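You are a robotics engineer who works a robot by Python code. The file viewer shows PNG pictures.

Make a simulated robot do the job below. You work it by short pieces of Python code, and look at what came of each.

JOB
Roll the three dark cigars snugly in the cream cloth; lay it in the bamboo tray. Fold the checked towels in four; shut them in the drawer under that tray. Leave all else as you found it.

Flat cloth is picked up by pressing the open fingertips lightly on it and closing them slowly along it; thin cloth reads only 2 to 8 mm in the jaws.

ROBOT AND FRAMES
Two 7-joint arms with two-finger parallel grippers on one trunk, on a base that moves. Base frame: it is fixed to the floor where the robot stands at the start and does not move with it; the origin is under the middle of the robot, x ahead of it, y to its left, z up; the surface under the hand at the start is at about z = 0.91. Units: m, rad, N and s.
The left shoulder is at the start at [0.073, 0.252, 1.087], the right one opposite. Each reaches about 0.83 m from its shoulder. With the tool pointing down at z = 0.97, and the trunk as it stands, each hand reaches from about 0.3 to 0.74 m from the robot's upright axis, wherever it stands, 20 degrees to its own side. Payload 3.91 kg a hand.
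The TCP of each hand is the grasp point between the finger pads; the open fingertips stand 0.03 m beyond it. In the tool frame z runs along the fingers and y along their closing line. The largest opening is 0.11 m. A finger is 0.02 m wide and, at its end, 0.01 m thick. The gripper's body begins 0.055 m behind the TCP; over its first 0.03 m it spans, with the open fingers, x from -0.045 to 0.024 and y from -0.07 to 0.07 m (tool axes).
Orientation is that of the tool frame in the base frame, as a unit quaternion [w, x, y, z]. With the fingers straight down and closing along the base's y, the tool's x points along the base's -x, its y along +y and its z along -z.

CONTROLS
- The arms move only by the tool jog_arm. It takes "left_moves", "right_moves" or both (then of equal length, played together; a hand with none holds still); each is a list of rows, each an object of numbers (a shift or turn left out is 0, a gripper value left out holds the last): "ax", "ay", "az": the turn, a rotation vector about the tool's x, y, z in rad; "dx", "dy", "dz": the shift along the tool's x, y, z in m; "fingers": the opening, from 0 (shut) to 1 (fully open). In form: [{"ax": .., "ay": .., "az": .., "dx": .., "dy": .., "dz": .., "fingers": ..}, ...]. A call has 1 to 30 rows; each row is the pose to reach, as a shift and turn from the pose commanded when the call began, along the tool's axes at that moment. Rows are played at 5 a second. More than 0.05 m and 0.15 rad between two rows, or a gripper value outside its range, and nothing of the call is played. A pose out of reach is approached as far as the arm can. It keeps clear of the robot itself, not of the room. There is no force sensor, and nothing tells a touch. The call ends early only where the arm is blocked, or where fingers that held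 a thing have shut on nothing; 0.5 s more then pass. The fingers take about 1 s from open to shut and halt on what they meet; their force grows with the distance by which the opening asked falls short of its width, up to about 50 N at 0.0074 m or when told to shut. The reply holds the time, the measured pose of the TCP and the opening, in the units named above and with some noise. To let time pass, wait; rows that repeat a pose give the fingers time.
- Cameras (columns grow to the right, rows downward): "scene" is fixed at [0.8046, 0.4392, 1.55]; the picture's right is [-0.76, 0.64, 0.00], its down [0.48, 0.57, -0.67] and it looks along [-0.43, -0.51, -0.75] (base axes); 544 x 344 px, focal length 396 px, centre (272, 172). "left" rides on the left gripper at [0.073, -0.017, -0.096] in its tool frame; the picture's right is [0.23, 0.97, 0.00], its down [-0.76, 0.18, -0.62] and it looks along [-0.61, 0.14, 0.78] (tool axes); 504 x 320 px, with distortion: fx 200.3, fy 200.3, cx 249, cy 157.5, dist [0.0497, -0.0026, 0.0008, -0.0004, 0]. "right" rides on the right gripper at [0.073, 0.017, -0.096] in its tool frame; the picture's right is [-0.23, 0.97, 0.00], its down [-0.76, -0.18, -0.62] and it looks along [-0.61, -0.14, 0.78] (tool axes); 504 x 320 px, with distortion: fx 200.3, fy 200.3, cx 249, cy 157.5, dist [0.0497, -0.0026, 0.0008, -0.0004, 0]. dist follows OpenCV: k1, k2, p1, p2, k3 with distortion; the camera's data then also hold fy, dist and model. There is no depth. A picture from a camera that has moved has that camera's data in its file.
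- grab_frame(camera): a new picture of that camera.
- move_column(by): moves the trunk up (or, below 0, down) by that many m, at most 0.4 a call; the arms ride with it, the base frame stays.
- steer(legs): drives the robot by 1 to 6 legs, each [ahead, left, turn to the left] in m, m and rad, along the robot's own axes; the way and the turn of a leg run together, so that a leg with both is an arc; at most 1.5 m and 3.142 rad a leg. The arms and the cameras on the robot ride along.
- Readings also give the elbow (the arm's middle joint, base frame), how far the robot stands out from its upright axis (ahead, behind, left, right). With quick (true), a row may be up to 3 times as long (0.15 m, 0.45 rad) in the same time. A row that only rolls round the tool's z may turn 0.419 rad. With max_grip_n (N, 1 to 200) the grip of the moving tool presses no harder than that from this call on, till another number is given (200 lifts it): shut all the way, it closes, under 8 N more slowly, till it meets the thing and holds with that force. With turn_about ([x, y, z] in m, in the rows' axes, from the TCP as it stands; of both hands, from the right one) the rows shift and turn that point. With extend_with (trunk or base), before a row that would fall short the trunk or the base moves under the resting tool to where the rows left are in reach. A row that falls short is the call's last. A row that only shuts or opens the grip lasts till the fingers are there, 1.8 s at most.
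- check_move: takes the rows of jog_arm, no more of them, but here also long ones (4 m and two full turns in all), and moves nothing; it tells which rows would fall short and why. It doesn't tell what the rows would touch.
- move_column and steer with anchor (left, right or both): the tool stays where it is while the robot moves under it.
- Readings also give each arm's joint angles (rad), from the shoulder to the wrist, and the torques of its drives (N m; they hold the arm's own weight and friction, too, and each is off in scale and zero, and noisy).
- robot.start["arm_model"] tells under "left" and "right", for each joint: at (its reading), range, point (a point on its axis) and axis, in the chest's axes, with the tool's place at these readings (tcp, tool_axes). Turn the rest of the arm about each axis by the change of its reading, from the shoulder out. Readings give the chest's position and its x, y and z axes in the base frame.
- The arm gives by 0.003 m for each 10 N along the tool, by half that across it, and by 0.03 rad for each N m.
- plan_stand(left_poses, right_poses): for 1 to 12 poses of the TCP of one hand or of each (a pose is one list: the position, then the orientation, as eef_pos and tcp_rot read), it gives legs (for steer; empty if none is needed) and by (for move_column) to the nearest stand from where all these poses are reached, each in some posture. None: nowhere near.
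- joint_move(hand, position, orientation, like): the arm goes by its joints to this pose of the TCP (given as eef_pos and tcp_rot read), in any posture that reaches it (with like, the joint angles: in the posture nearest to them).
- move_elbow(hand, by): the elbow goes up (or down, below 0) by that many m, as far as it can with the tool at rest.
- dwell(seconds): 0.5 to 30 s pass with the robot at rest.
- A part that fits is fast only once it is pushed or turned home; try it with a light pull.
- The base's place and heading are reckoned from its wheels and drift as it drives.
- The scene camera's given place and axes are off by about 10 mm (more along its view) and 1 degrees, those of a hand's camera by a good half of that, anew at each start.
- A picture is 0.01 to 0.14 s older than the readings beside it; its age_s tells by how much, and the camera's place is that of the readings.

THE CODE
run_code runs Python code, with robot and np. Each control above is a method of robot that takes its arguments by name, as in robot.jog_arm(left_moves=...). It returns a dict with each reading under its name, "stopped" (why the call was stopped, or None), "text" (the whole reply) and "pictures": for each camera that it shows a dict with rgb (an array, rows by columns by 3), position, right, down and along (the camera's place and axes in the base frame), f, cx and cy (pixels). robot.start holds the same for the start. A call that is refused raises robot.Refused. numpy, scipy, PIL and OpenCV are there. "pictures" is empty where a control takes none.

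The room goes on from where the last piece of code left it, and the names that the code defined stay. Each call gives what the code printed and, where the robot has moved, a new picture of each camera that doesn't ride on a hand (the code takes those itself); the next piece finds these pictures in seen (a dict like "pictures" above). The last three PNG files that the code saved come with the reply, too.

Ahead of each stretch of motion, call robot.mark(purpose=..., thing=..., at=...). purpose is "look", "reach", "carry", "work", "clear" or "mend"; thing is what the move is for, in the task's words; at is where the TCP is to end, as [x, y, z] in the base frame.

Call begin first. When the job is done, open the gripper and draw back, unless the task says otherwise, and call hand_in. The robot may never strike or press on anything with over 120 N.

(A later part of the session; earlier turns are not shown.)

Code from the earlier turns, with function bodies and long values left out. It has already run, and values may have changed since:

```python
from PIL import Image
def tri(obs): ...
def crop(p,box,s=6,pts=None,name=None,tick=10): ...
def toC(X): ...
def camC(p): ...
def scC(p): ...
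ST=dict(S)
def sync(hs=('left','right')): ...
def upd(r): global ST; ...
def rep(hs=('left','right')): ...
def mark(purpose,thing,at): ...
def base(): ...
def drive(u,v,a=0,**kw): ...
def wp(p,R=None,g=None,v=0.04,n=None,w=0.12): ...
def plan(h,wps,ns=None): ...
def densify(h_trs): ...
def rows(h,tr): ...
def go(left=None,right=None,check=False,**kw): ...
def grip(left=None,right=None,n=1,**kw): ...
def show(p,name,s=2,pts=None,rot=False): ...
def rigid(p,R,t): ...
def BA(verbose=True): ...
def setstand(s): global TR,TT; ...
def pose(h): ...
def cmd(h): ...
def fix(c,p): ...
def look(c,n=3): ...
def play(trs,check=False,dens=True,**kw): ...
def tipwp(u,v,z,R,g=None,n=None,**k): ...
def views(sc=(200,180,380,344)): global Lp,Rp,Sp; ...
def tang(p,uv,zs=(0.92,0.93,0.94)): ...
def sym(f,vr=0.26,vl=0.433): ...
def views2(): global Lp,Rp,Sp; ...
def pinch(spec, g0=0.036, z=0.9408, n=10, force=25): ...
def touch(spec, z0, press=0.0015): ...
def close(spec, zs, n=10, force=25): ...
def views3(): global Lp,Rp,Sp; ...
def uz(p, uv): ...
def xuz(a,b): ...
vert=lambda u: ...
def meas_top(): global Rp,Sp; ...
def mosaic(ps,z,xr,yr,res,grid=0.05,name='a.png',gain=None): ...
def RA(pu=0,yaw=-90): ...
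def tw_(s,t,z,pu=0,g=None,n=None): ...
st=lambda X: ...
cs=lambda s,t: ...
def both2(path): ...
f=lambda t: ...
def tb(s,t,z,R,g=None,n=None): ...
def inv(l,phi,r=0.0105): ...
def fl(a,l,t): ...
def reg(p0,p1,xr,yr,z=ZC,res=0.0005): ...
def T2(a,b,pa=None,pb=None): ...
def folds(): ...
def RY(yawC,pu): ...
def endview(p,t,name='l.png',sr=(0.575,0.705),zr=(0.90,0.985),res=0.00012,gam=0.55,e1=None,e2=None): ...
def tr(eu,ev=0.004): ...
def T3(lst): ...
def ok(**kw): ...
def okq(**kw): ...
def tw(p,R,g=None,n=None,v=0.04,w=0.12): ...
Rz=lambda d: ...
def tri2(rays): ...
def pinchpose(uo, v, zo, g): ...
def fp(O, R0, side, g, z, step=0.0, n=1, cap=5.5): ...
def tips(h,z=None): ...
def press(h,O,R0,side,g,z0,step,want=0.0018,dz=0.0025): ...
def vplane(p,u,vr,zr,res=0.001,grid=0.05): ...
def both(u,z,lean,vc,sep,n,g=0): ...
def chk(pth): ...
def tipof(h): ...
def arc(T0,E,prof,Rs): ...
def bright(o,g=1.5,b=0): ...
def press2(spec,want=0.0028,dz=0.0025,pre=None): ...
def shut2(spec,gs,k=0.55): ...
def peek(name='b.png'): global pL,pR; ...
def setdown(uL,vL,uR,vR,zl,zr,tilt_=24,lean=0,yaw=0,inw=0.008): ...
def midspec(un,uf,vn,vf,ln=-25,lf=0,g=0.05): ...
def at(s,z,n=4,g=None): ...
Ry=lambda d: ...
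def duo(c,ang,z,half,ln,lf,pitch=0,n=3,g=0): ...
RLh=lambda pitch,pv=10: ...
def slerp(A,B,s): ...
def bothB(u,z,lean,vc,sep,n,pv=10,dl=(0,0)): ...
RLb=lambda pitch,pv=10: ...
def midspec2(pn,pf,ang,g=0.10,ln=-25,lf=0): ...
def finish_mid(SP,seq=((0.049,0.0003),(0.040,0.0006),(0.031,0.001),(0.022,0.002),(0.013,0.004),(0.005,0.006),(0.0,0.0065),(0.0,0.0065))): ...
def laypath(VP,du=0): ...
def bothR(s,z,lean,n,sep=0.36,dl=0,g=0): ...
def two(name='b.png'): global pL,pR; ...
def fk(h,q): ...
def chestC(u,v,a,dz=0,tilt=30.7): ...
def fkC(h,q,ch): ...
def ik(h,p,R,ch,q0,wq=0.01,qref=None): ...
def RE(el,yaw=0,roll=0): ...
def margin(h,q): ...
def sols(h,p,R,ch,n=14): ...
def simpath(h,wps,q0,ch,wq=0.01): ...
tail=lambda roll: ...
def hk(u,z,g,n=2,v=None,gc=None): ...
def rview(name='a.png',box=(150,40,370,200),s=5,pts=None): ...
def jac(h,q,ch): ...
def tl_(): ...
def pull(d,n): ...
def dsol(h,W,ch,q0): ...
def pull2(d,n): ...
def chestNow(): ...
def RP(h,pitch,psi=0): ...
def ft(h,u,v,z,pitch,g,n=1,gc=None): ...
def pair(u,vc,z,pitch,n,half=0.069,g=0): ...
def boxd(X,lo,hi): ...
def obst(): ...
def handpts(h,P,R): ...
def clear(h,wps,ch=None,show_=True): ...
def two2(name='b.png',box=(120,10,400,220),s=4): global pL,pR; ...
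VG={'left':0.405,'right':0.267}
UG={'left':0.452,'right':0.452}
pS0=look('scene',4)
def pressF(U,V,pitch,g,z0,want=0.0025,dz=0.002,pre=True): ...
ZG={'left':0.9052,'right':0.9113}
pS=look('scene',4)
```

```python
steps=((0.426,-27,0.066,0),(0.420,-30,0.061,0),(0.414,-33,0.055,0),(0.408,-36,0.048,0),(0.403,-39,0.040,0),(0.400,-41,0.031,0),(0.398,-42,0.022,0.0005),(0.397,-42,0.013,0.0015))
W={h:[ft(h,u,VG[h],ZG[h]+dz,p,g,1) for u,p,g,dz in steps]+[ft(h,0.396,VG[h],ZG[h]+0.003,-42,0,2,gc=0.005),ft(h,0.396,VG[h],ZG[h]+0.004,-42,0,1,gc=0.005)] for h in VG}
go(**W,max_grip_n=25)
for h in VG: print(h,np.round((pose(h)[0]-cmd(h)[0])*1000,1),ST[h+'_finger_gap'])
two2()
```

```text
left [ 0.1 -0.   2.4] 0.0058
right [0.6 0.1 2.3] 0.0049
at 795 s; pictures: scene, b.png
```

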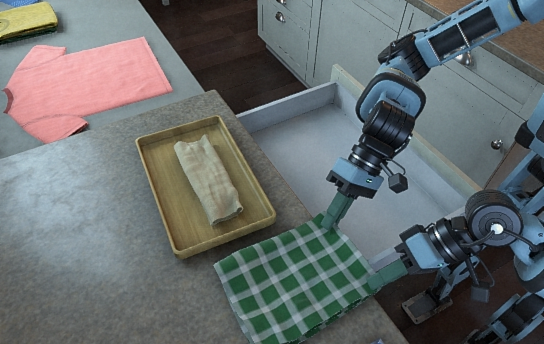

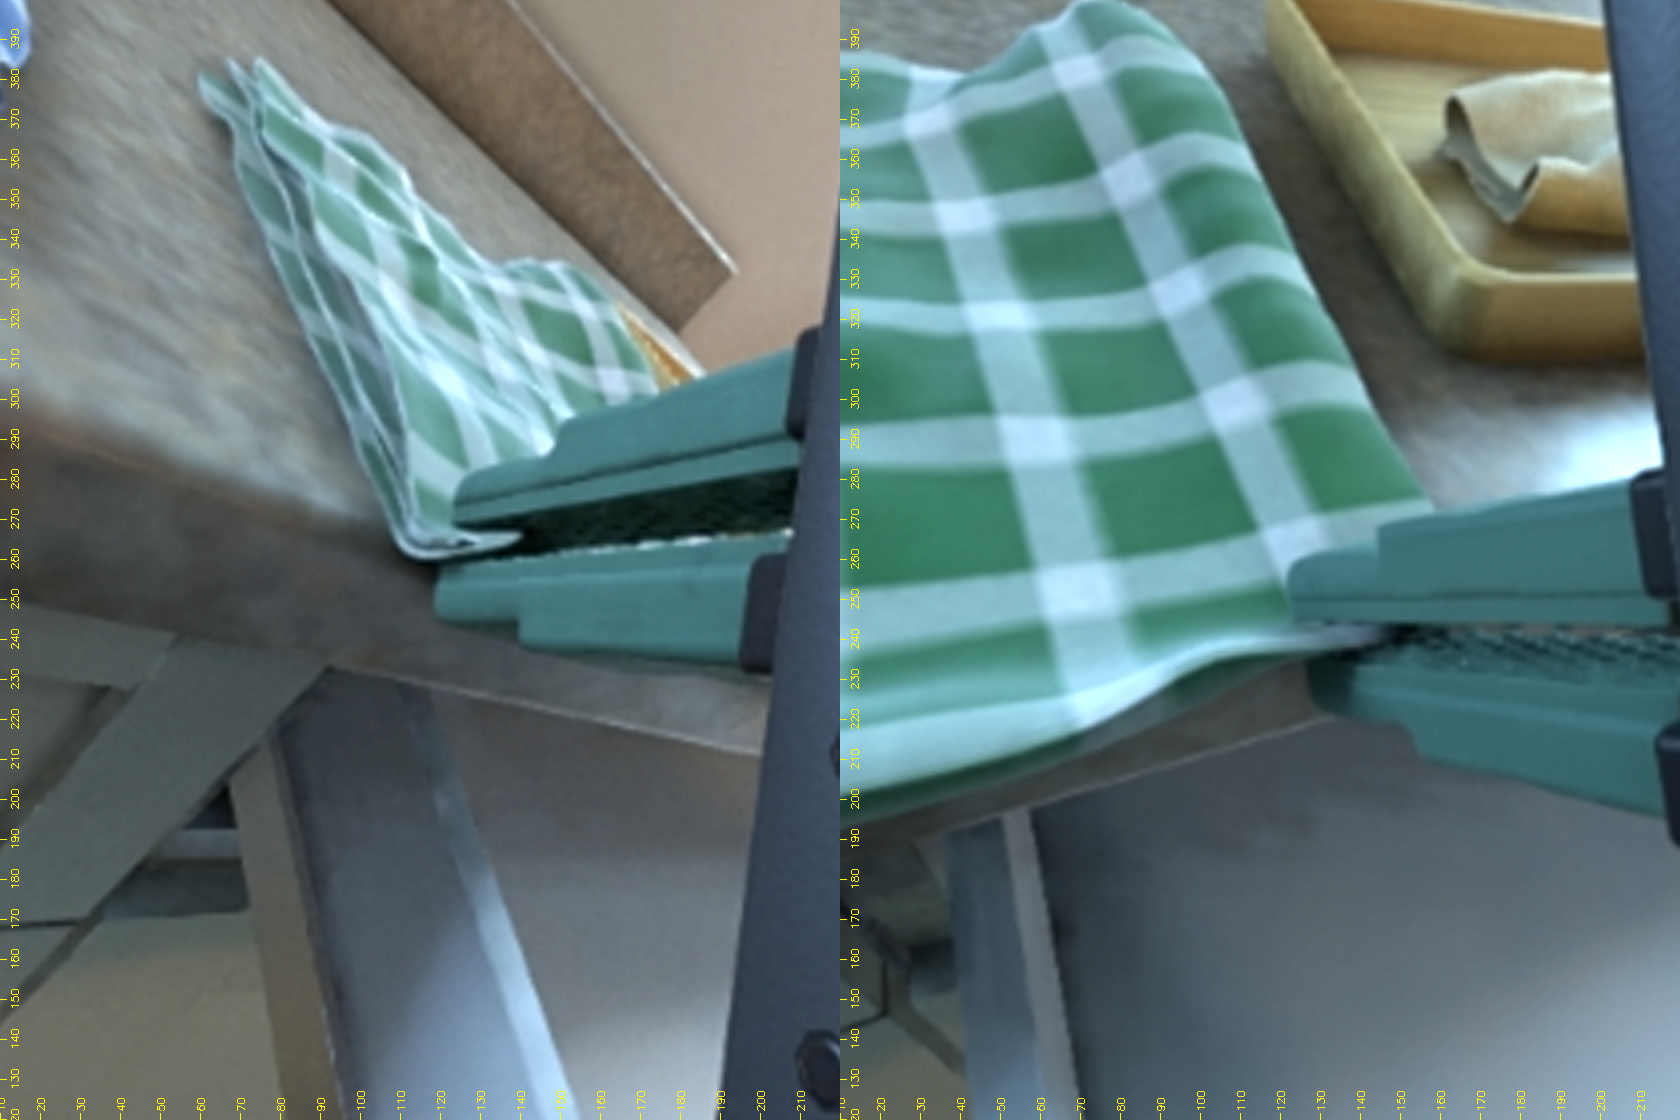

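```python
VD=0.175; VCg=(VG['left']+VG['right'])/2
DZL=-0.005
def pair(u,vc,z,pitch,n,half=0.069,g=0):
    return tw([u,vc+half,z+DZL],RP('left',pitch),g,n=n),tw([u,vc-half,z],RP('right',pitch),g,n=n)
up=[pair(0.40,VCg,1.0,-38,3),pair(0.385,VCg-0.005,1.10,-32,3),pair(0.355,0.285,1.145,-27,3),pair(0.355,VD+0.02,1.10,-23,4),pair(0.378,VD,1.02,-22,3)]
lay=[pair(0.378,VD,0.983,-22,2),pair(0.345,VD,0.945,-23,2),pair(0.27,VD,0.87,-26,4),pair(0.187,VD,0.795,-32,4)]
print(chk(up+lay)); clear('right',[b for a,b in up+lay]); clear('left',[a for a,b in up+lay])
def run(pth,**kw): return go(left=[a for a,b in pth],right=[b for a,b in pth],**kw)
if chk(up+lay)=='OK':
    mark('carry','green checked towel',[0.19,VD+0.07,0.81])
    run(up); print(ST['left_finger_gap'],ST['right_finger_gap']); two2(box=(0,0,504,230),s=3); pS=look('scene'); crop(pS,(200,60,500,320),4,name='a.png')
```

```text
left hand would fall short: row 15, 16, 17, 18, 19, 20, 28 (row 15: the arm would meet the robot's body; short by 0.022 m and 0.0 rad; the last pose is in reach with the trunk moved by -0.05 m; with extend_with the robot looks for a place from which the rows a
right 28 {('front', 'hand'): (0.034, 27), ('front', 'arm'): (0.038, 27)}
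left 28 {('front', 'hand'): (0.031, 27), ('front', 'arm'): (0.047, 27), ('sideL', 'hand'): (0.019, 27), ('sideL', 'arm'): (0.059, 27)}
at 795 s; pictures: scene
```

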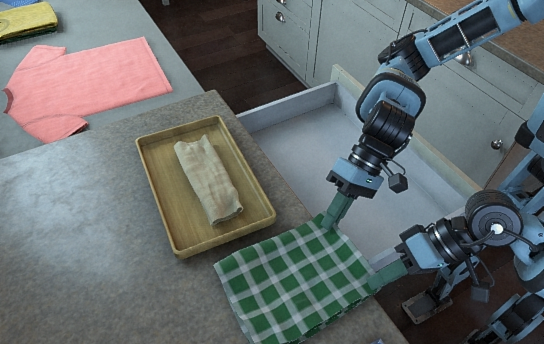

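```python
up=[pair(0.40,VCg,1.0,-38,3),pair(0.385,VCg-0.005,1.09,-32,3),pair(0.35,0.305,1.135,-27,3)]
print(chk(up))
mark('carry','green checked towel',[0.19,VD+0.07,0.81])
run(up); print(ST['left_finger_gap'],ST['right_finger_gap'])
pS=look('scene'); crop(pS,(200,60,500,320),4,name='a.png'); two2(box=(0,0,504,230),s=3)
```

```text
OK
0.0041 0.0041
at 799 s; pictures: scene, a.png, b.png
```

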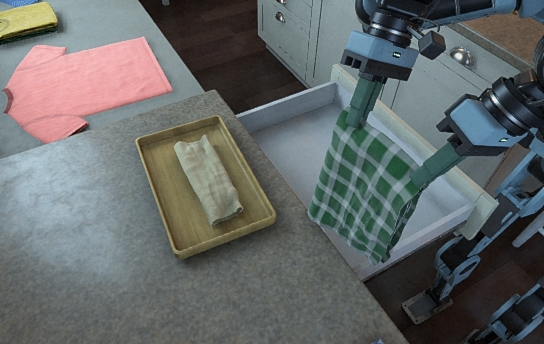

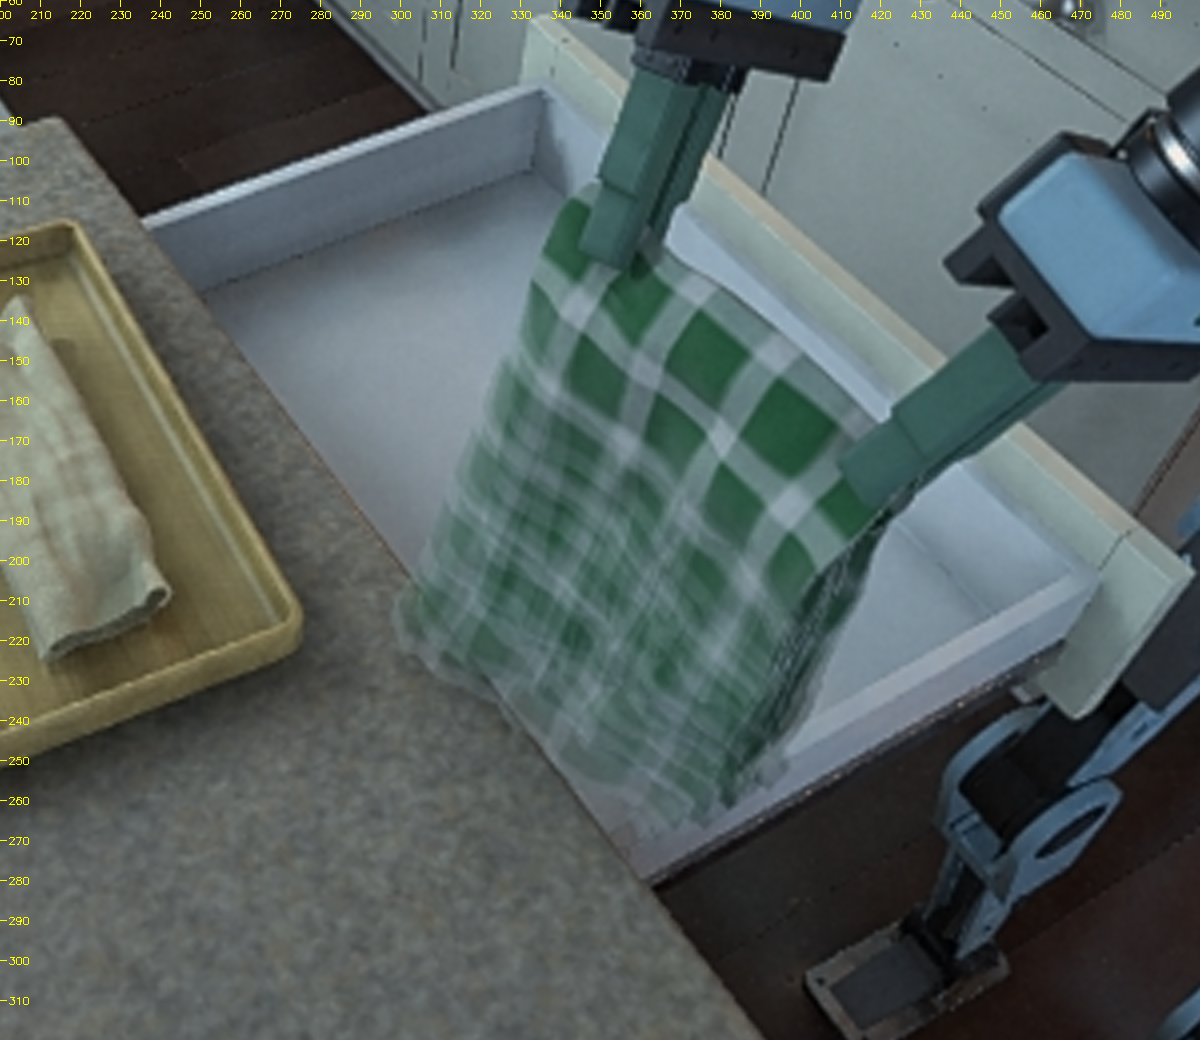

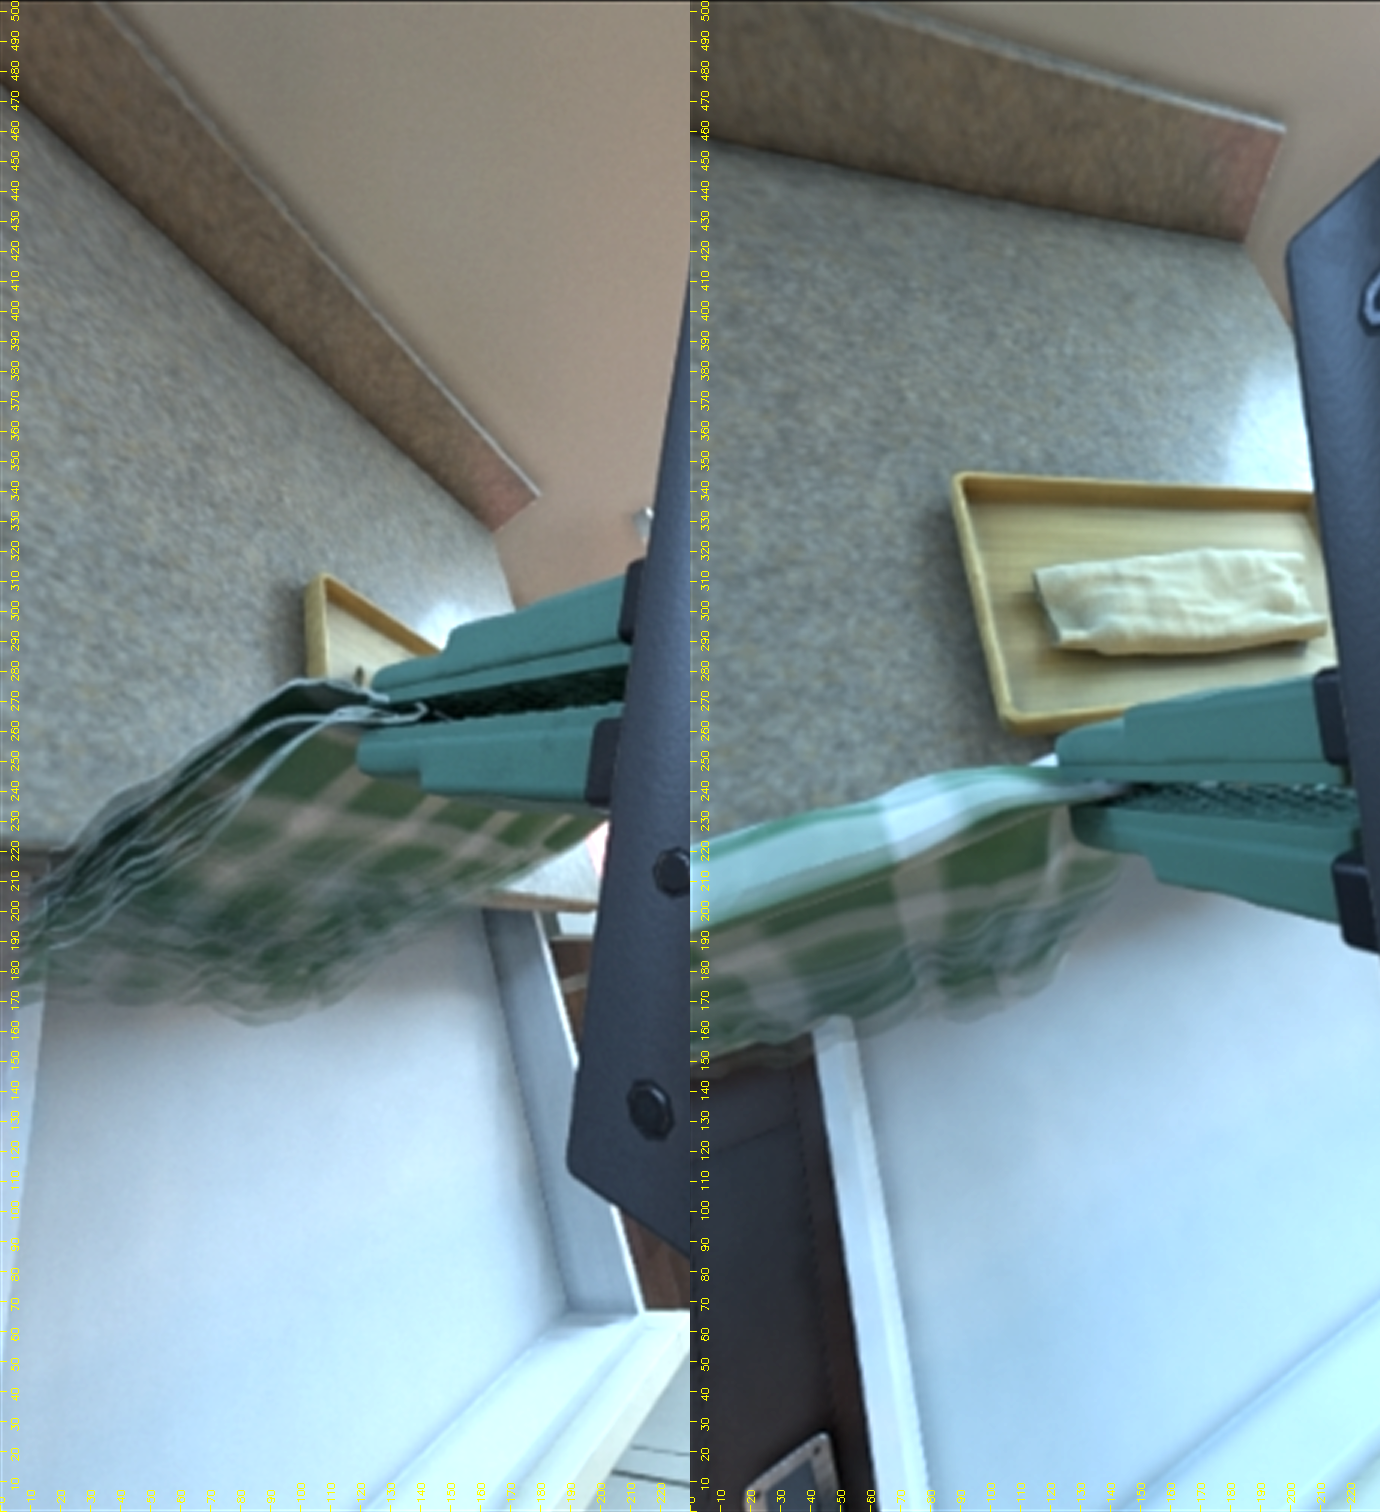

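```python
pS=look('scene',4); pL=look('left',4); pR=look('right',4)
q=dict(pS); q['position']=pS['position']+np.array([-0.012,-0.012,0])
print('floor corner',tri([(q,(333,102.5)),(pL,(69,189.3))]))
print('box top corner',tri([(q,(335,83)),(pL,(67,214))]))
mosaic([pL,pR],0.762,(-0.05,0.5),(-0.25,0.42),0.0008,0.05,'a.png',gain=[0.9,1.0])
drive(-0.18,0.325,0)
print(tipof('left'),tipof('right'))
```

```text
floor corner (array([ 0.0358, -0.1791,  0.7512]), [0.0068, 0.0068])
box top corner (array([ 0.0313, -0.1893,  0.8226]), [0.0024, 0.0024])
base [-0.18    0.3223 -0.0097]
[0.3465 0.242  1.1296] [0.3466 0.1049 1.1348]
at 802 s; pictures: scene, a.png
```

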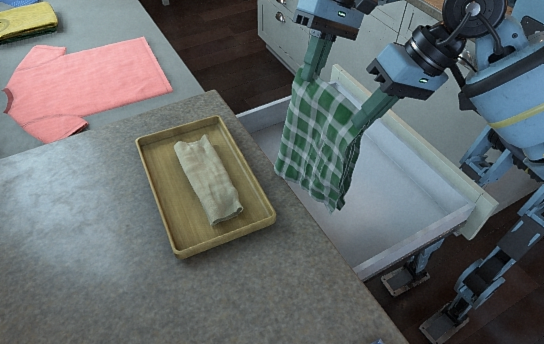

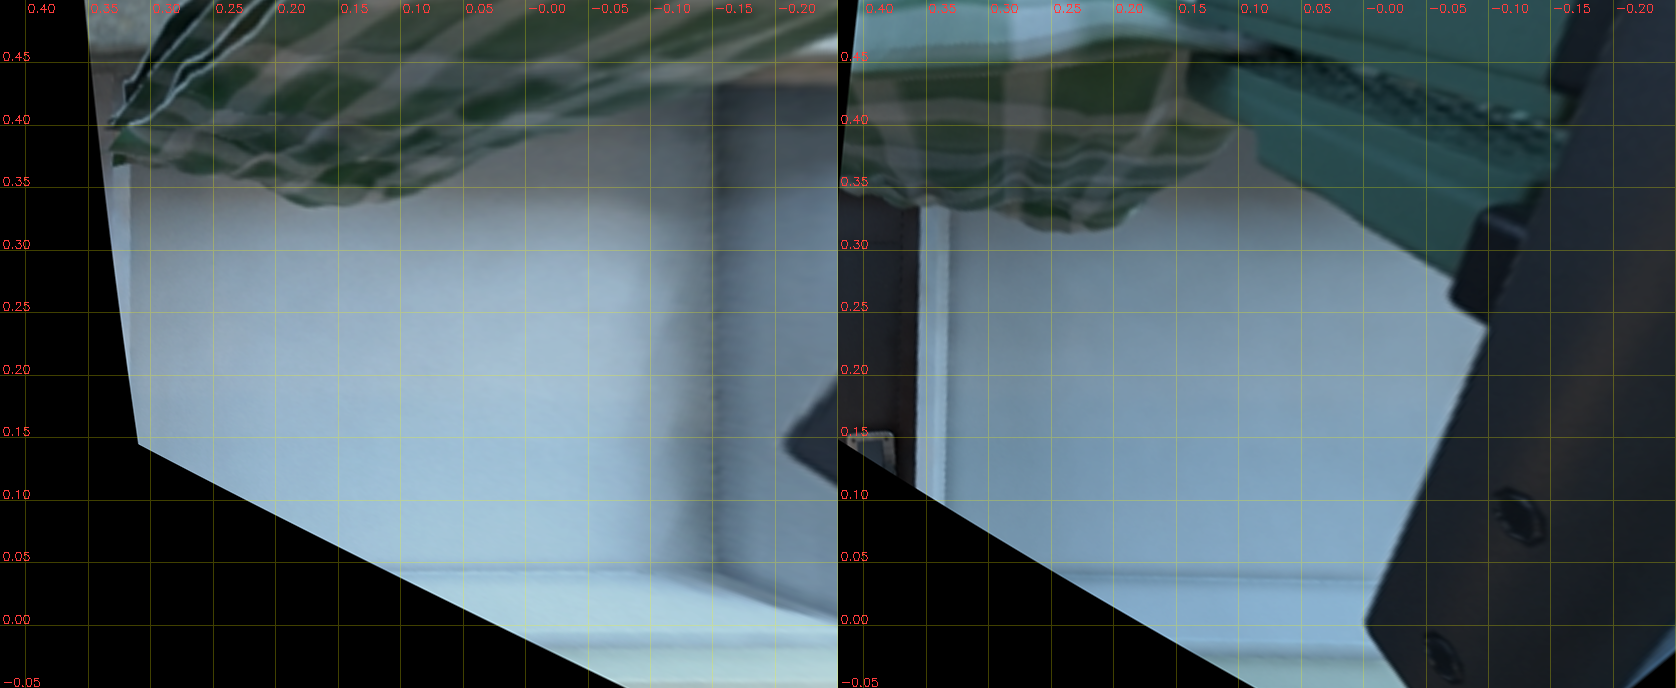

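```python
VD=0.175
def laypth(VD,zf,du=0,zend=0.027,pe=-31):
    return [pair(0.365+du,VD,zf+0.30,-24,3),pair(0.372+du,VD,zf+0.228,-22,4),pair(0.342+du,VD,zf+0.185,-23,3),pair(0.27+du,VD,zf+0.11,-26,5),pair(0.215+du,VD,zf+0.055,-29,4),pair(0.187+du,VD,zf+zend,pe,3)]
lay=laypth(VD,0.757)
print(chk(lay)); clear('right',[b for a,b in lay]); clear('left',[a for a,b in lay])
if chk(lay)=='OK':
    run(lay[:4]); print(ST['left_finger_gap'],ST['right_finger_gap'])
    pS=look('scene'); crop(pS,(200,60,500,320),4,name='a.png'); two2(box=(0,0,504,230),s=2)
```

```text
OK
right 22 {('front', 'hand'): (0.031, 21), ('front', 'arm'): (0.026, 21)}
left 22 {('front', 'hand'): (0.029, 21), ('front', 'arm'): (0.007, 21), ('sideL', 'hand'): (0.011, 21), ('sideL', 'arm'): (0.042, 21)}
0.0041 0.0041
at 806 s; pictures: scene, a.png, b.png
```

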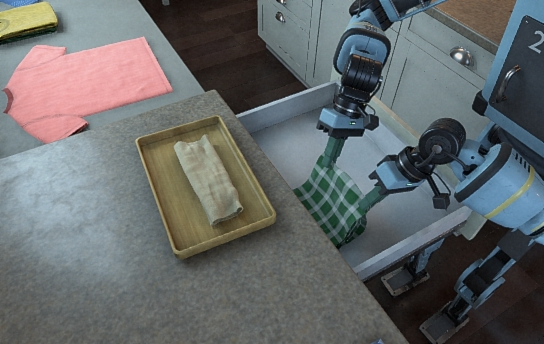

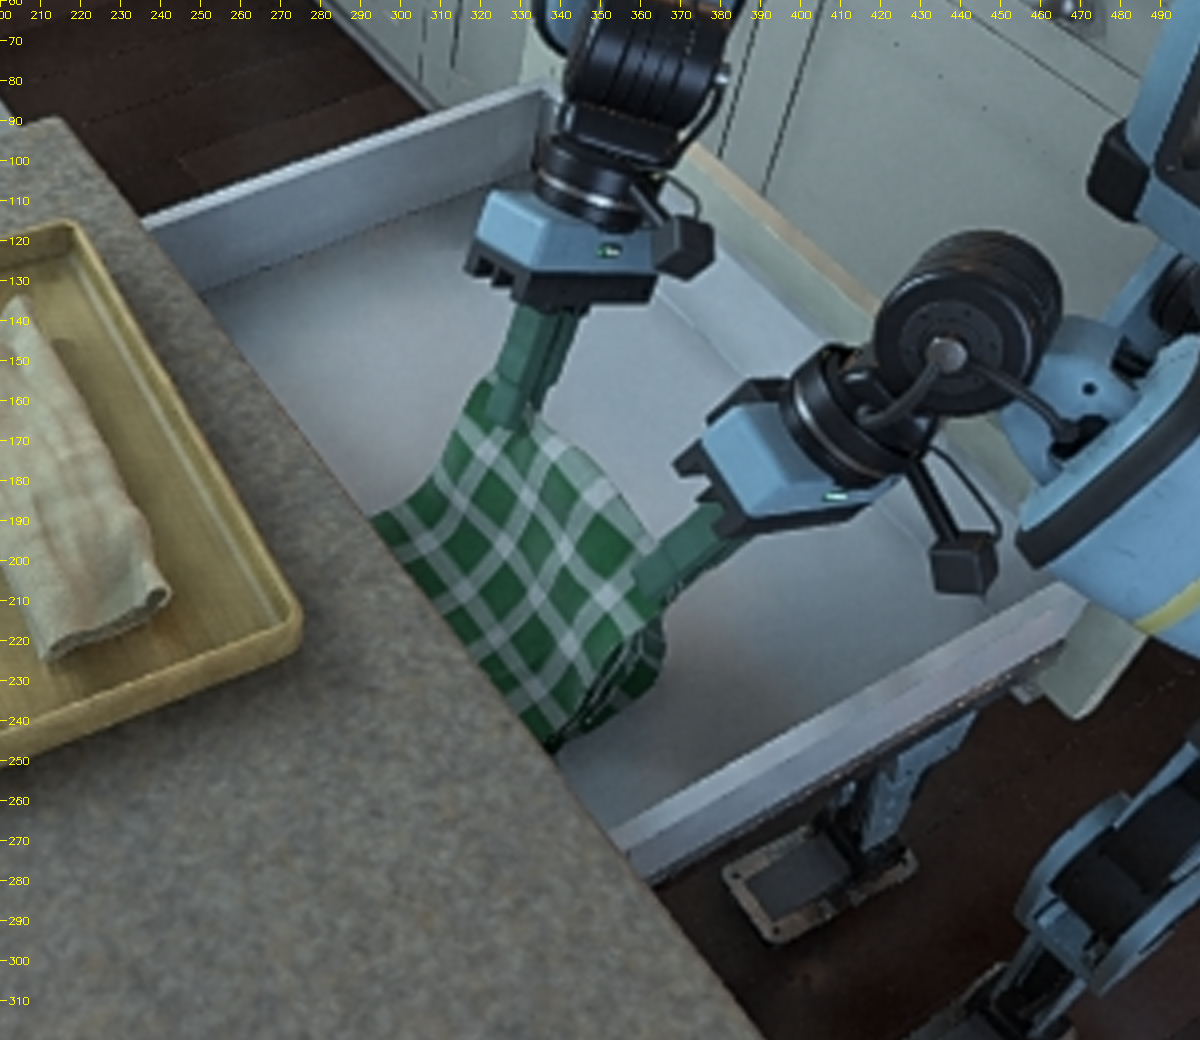

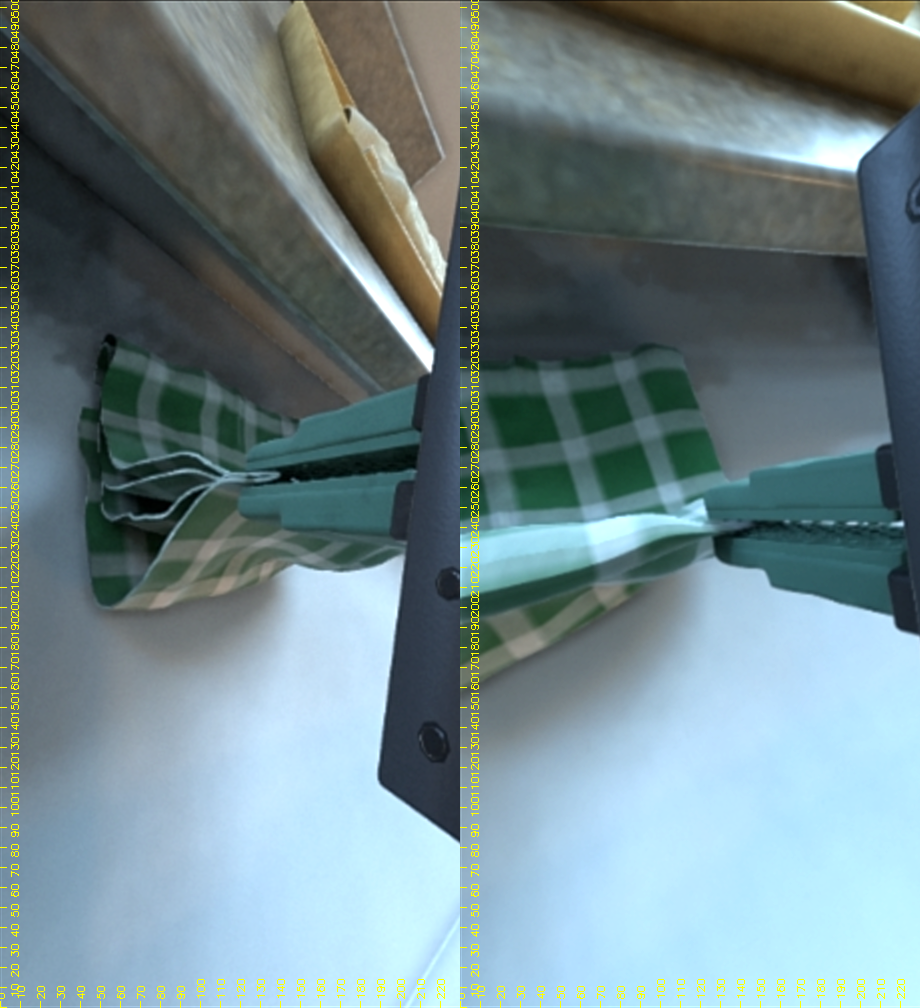

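```python
mosaic([pL,pR],0.76,(0.1,0.55),(0.0,0.36),0.0006,0.02,'a.png',gain=[1.5,1.9])
print(ST['left_joint angles'],toC(ST['left_elbow']),toC(ST['right_elbow']))
clear('left',[a for a,b in lay[4:]]); clear('right',[b for a,b in lay[4:]])
o=crop(pL,(180,20,360,160),7); o=(255*(o/255.)**0.6).astype(np.uint8); Image.fromarray(np.rot90(o,1).copy()).save('b.png')
```

```text
[0.866, 0.072, -1.136, 1.627, 0.325, -1.471, -0.426] [0.0549 0.5709 0.9971] [-0.0426 -0.1597  1.0403]
left 7 {('front', 'hand'): (0.029, 6), ('front', 'arm'): (0.007, 6), ('sideL', 'hand'): (0.011, 6), ('sideL', 'arm'): (0.042, 6)}
right 7 {('front', 'hand'): (0.031, 6), ('front', 'arm'): (0.026, 6)}
at 806 s; pictures: a.png, b.png
```

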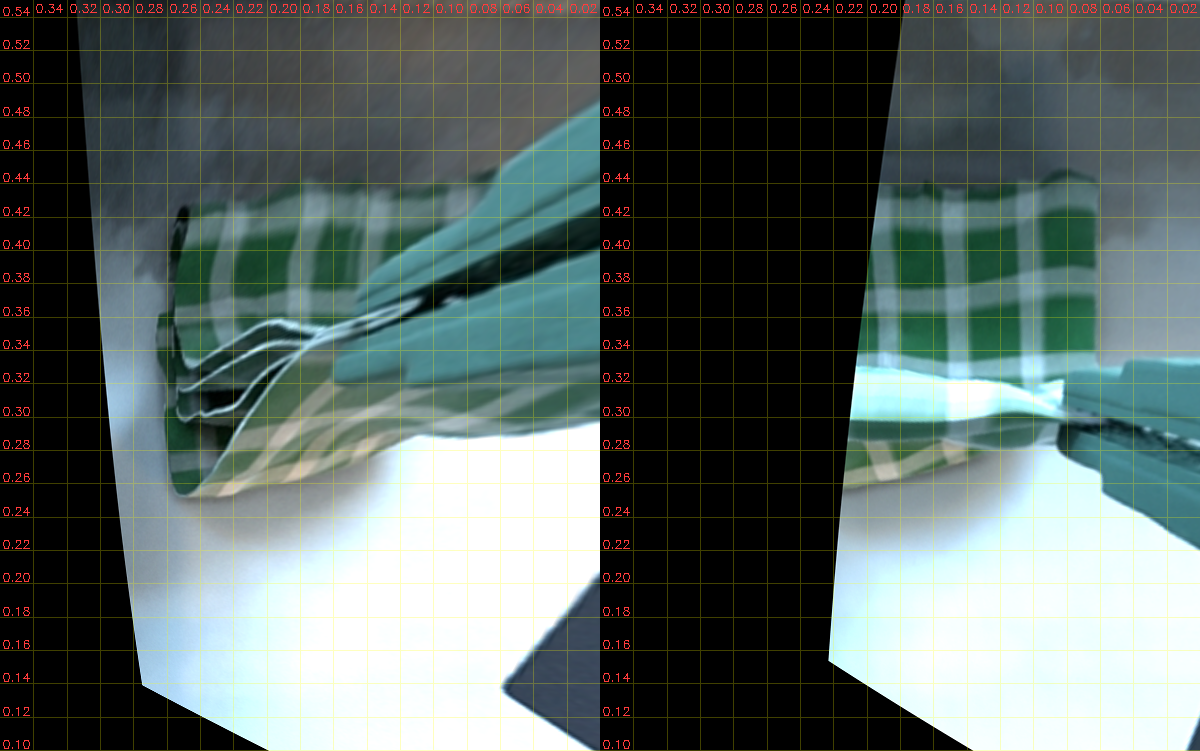

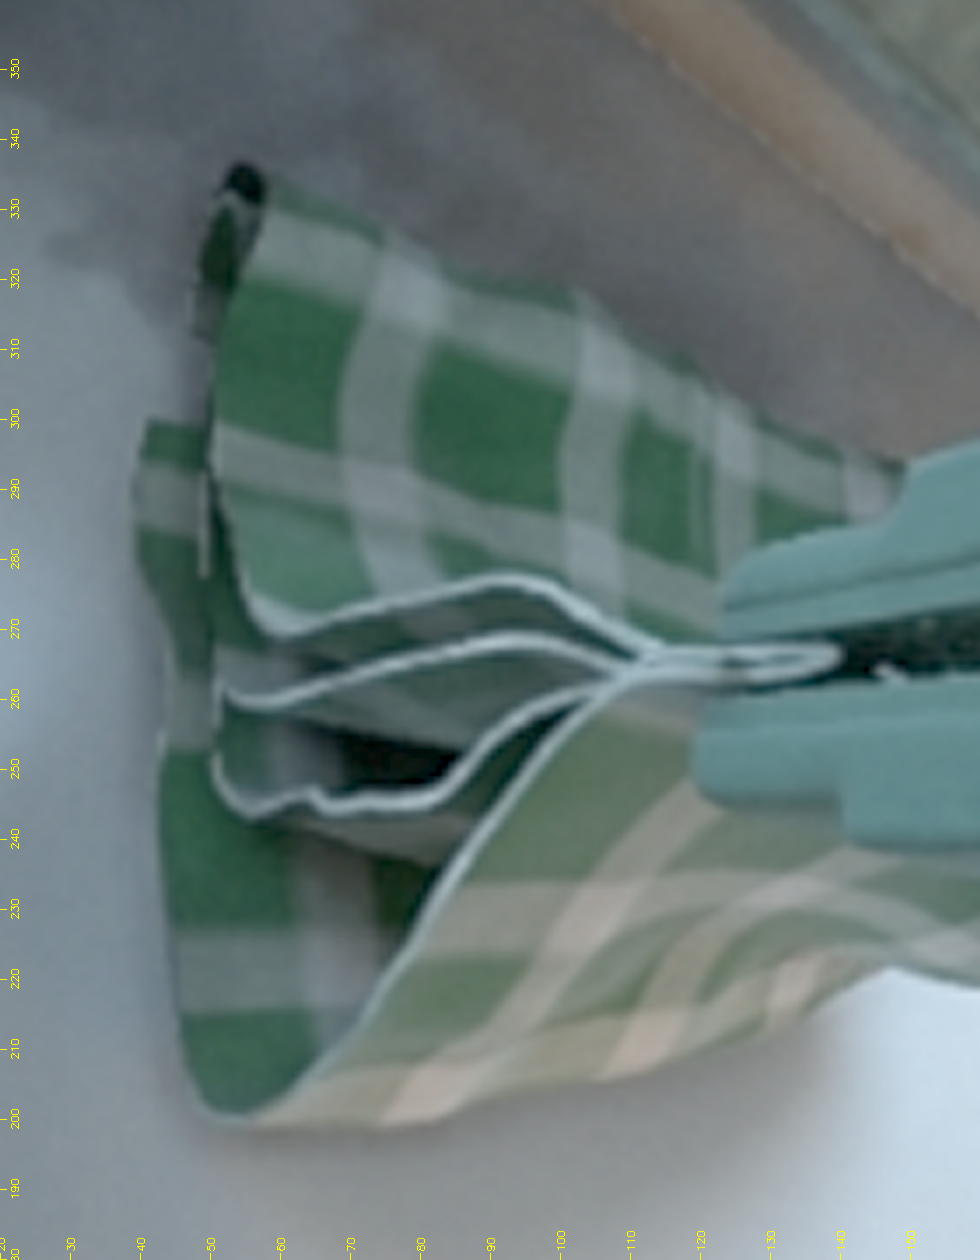

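```python
VD=0.172
p2=[pair(0.25,VD,0.895,-26,2),pair(0.225,VD,0.89,-26,2)]
p3=[pair(0.195,VD,0.845,-24,3),pair(0.175,VD,0.805,-22,3),pair(0.168,VD,0.787,-21,2)]
print(chk(p2+p3)); clear('left',[a for a,b in p2+p3]); clear('right',[b for a,b in p2+p3])
run(p2)
def side(name='b.png'):
    global pL,pR
    pL=look('left',4); pR=look('right',4)
    o=crop(pL,(180,20,360,160),6); o=(255*(o/255.)**0.6).astype(np.uint8); o2=crop(pR,(180,20,360,160),6); o2=(255*(o2/255.)**0.55).astype(np.uint8)
    Image.fromarray(np.concatenate([np.rot90(o,1),np.rot90(o2,1)],1)).save(name)
side(); mosaic([pL,pR],0.76,(0.1,0.55),(0.0,0.36),0.0006,0.02,'a.png',gain=[1.5,1.9])
```

```text
OK
left 12 {('front', 'hand'): (0.037, 11), ('front', 'arm'): (0.024, 11), ('sideL', 'hand'): (0.023, 11), ('sideL', 'arm'): (0.055, 11)}
right 12 {('front', 'hand'): (0.039, 11), ('front', 'arm'): (0.044, 11)}
at 807 s; pictures: scene, b.png, a.png
```

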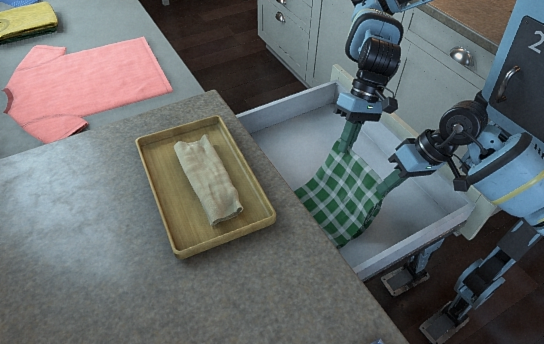

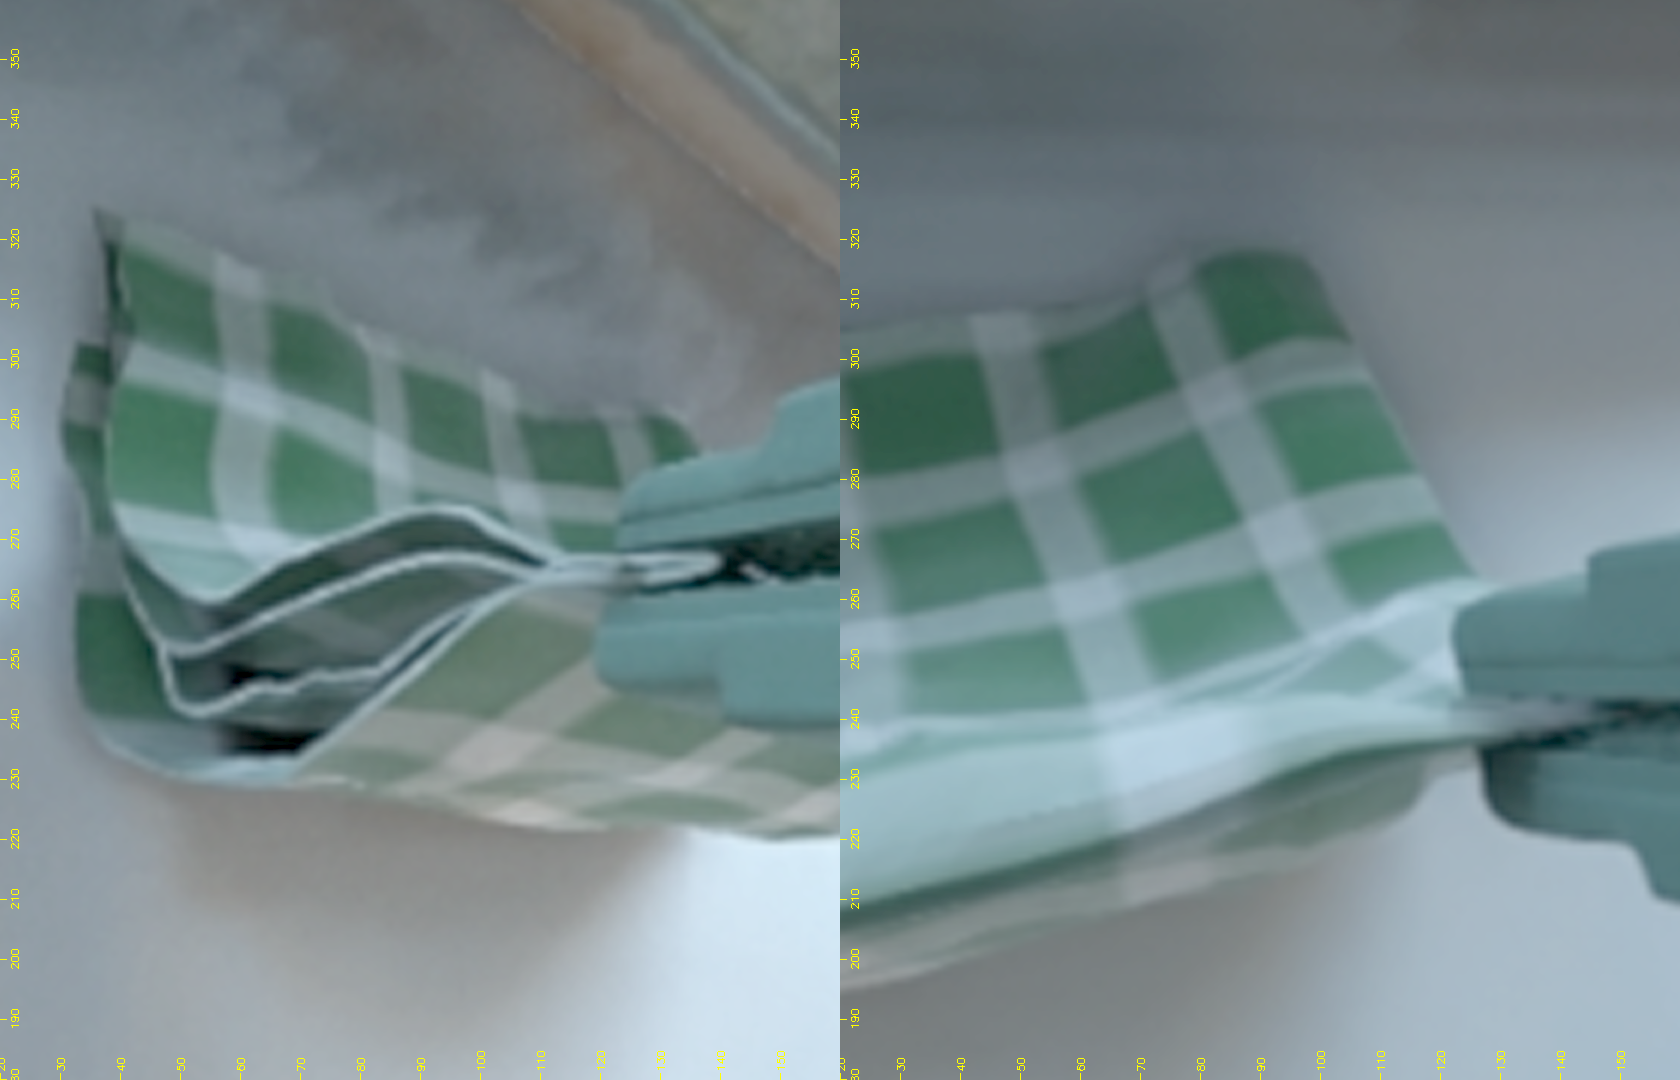

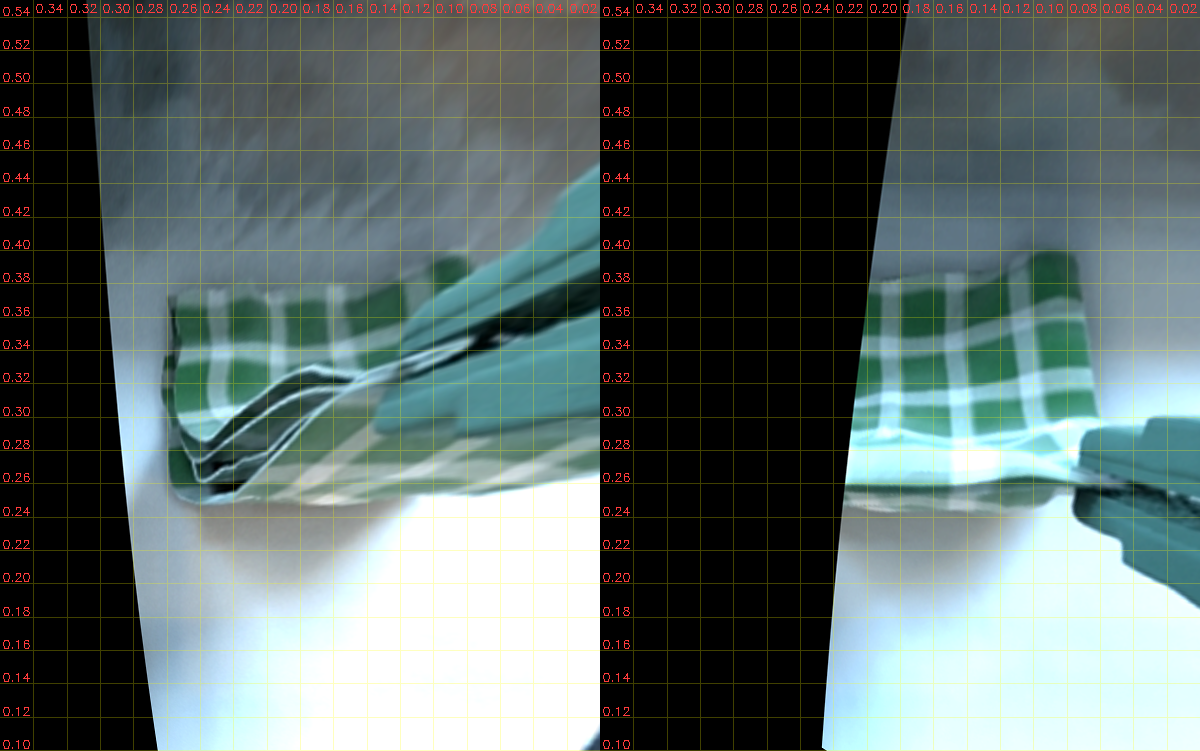

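```python
for ue,pe in ((0.142,-16),(0.15,-18),(0.142,-12)):
    p3=[pair(0.19,VD,0.858,-23,3),pair(0.16,VD,0.818,-19,3),pair(ue,VD,0.785,pe,3)]
    print(ue,pe,chk(p3)); clear('left',[a for a,b in p3]); clear('right',[b for a,b in p3])
print(toC(ST['left_elbow']),toC(ST['right_elbow']),ST['left_joint angles'],ST['right_joint angles'])
```

```text
0.142 -16 OK
left 9 {('front', 'hand'): (0.02, 8), ('front', 'arm'): (0.022, 8), ('sideL', 'hand'): (0.026, 8), ('sideL', 'arm'): (0.057, 8)}
right 9 {('front', 'hand'): (0.021, 8), ('front', 'arm'): (0.048, 8)}
0.15 -18 OK
left 9 {('front', 'hand'): (0.024, 8), ('front', 'arm'): (0.022, 8), ('sideL', 'hand'): (0.024, 8), ('sideL', 'arm'): (0.055, 8)}
right 9 {('front', 'hand'): (0.025, 8), ('front', 'arm'): (0.047, 8)}
0.142 -12 OK
left 9 {('front', 'hand'): (0.028, 8), ('front', 'arm'): (0.029, 8), ('sideL', 'hand'): (0.029, 8), ('sideL', 'arm'): (0.059, 8)}
right 9 {('front', 'hand'): (0.029, 8), ('front', 'arm'): (0.051, 8)}
[0.0463 0.5736 0.9887] [-0.0656 -0.1825  1.055 ] [0.833, 0.08, -1.162, 1.798, 0.293, -1.606, -0.356] [0.572, 0.922, -0.75, 2.218, -2.44, 1.292, -0.651]
at 807 s; pictures: scene
```

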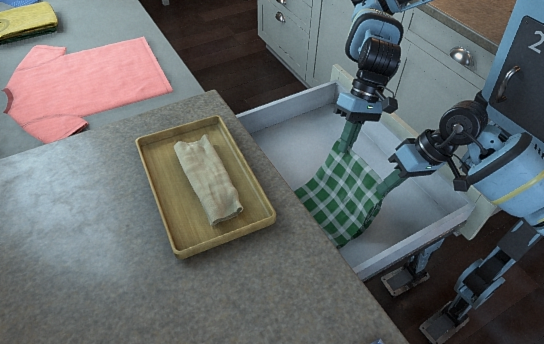

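```python
p3=[pair(0.19,VD,0.858,-23,3),pair(0.163,VD,0.82,-19,3),pair(0.146,VD,0.785,-15,3)]
mark('carry','green checked towel',[0.14,VD+0.07,0.81])
run(p3)
for h in VG: print(h,np.round((pose(h)[0]-cmd(h)[0])*1000,1),ST[h+'_finger_gap'],toC(ST[h+'_elbow']))
def side(name='b.png',box=(170,20,440,200),s=4):
    global pL,pR
    pL=look('left',4); pR=look('right',4)
    o=crop(pL,box,s); o=(255*(o/255.)**0.6).astype(np.uint8); o2=crop(pR,box,s); o2=(255*(o2/255.)**0.55).astype(np.uint8)
    Image.fromarray(np.concatenate([np.rot90(o,1),np.rot90(o2,1)],1)).save(name)
side(); pS=look('scene'); crop(pS,(200,60,500,320),4,name='a.png')
```

```text
left [-0.2  1.2 -0.3] 0.0041 [-0.0074  0.5825  0.9539]
right [-0.2  0.5  0.4] 0.0041 [-0.1047 -0.1808  1.037 ]
at 809 s; pictures: scene, b.png, a.png
```

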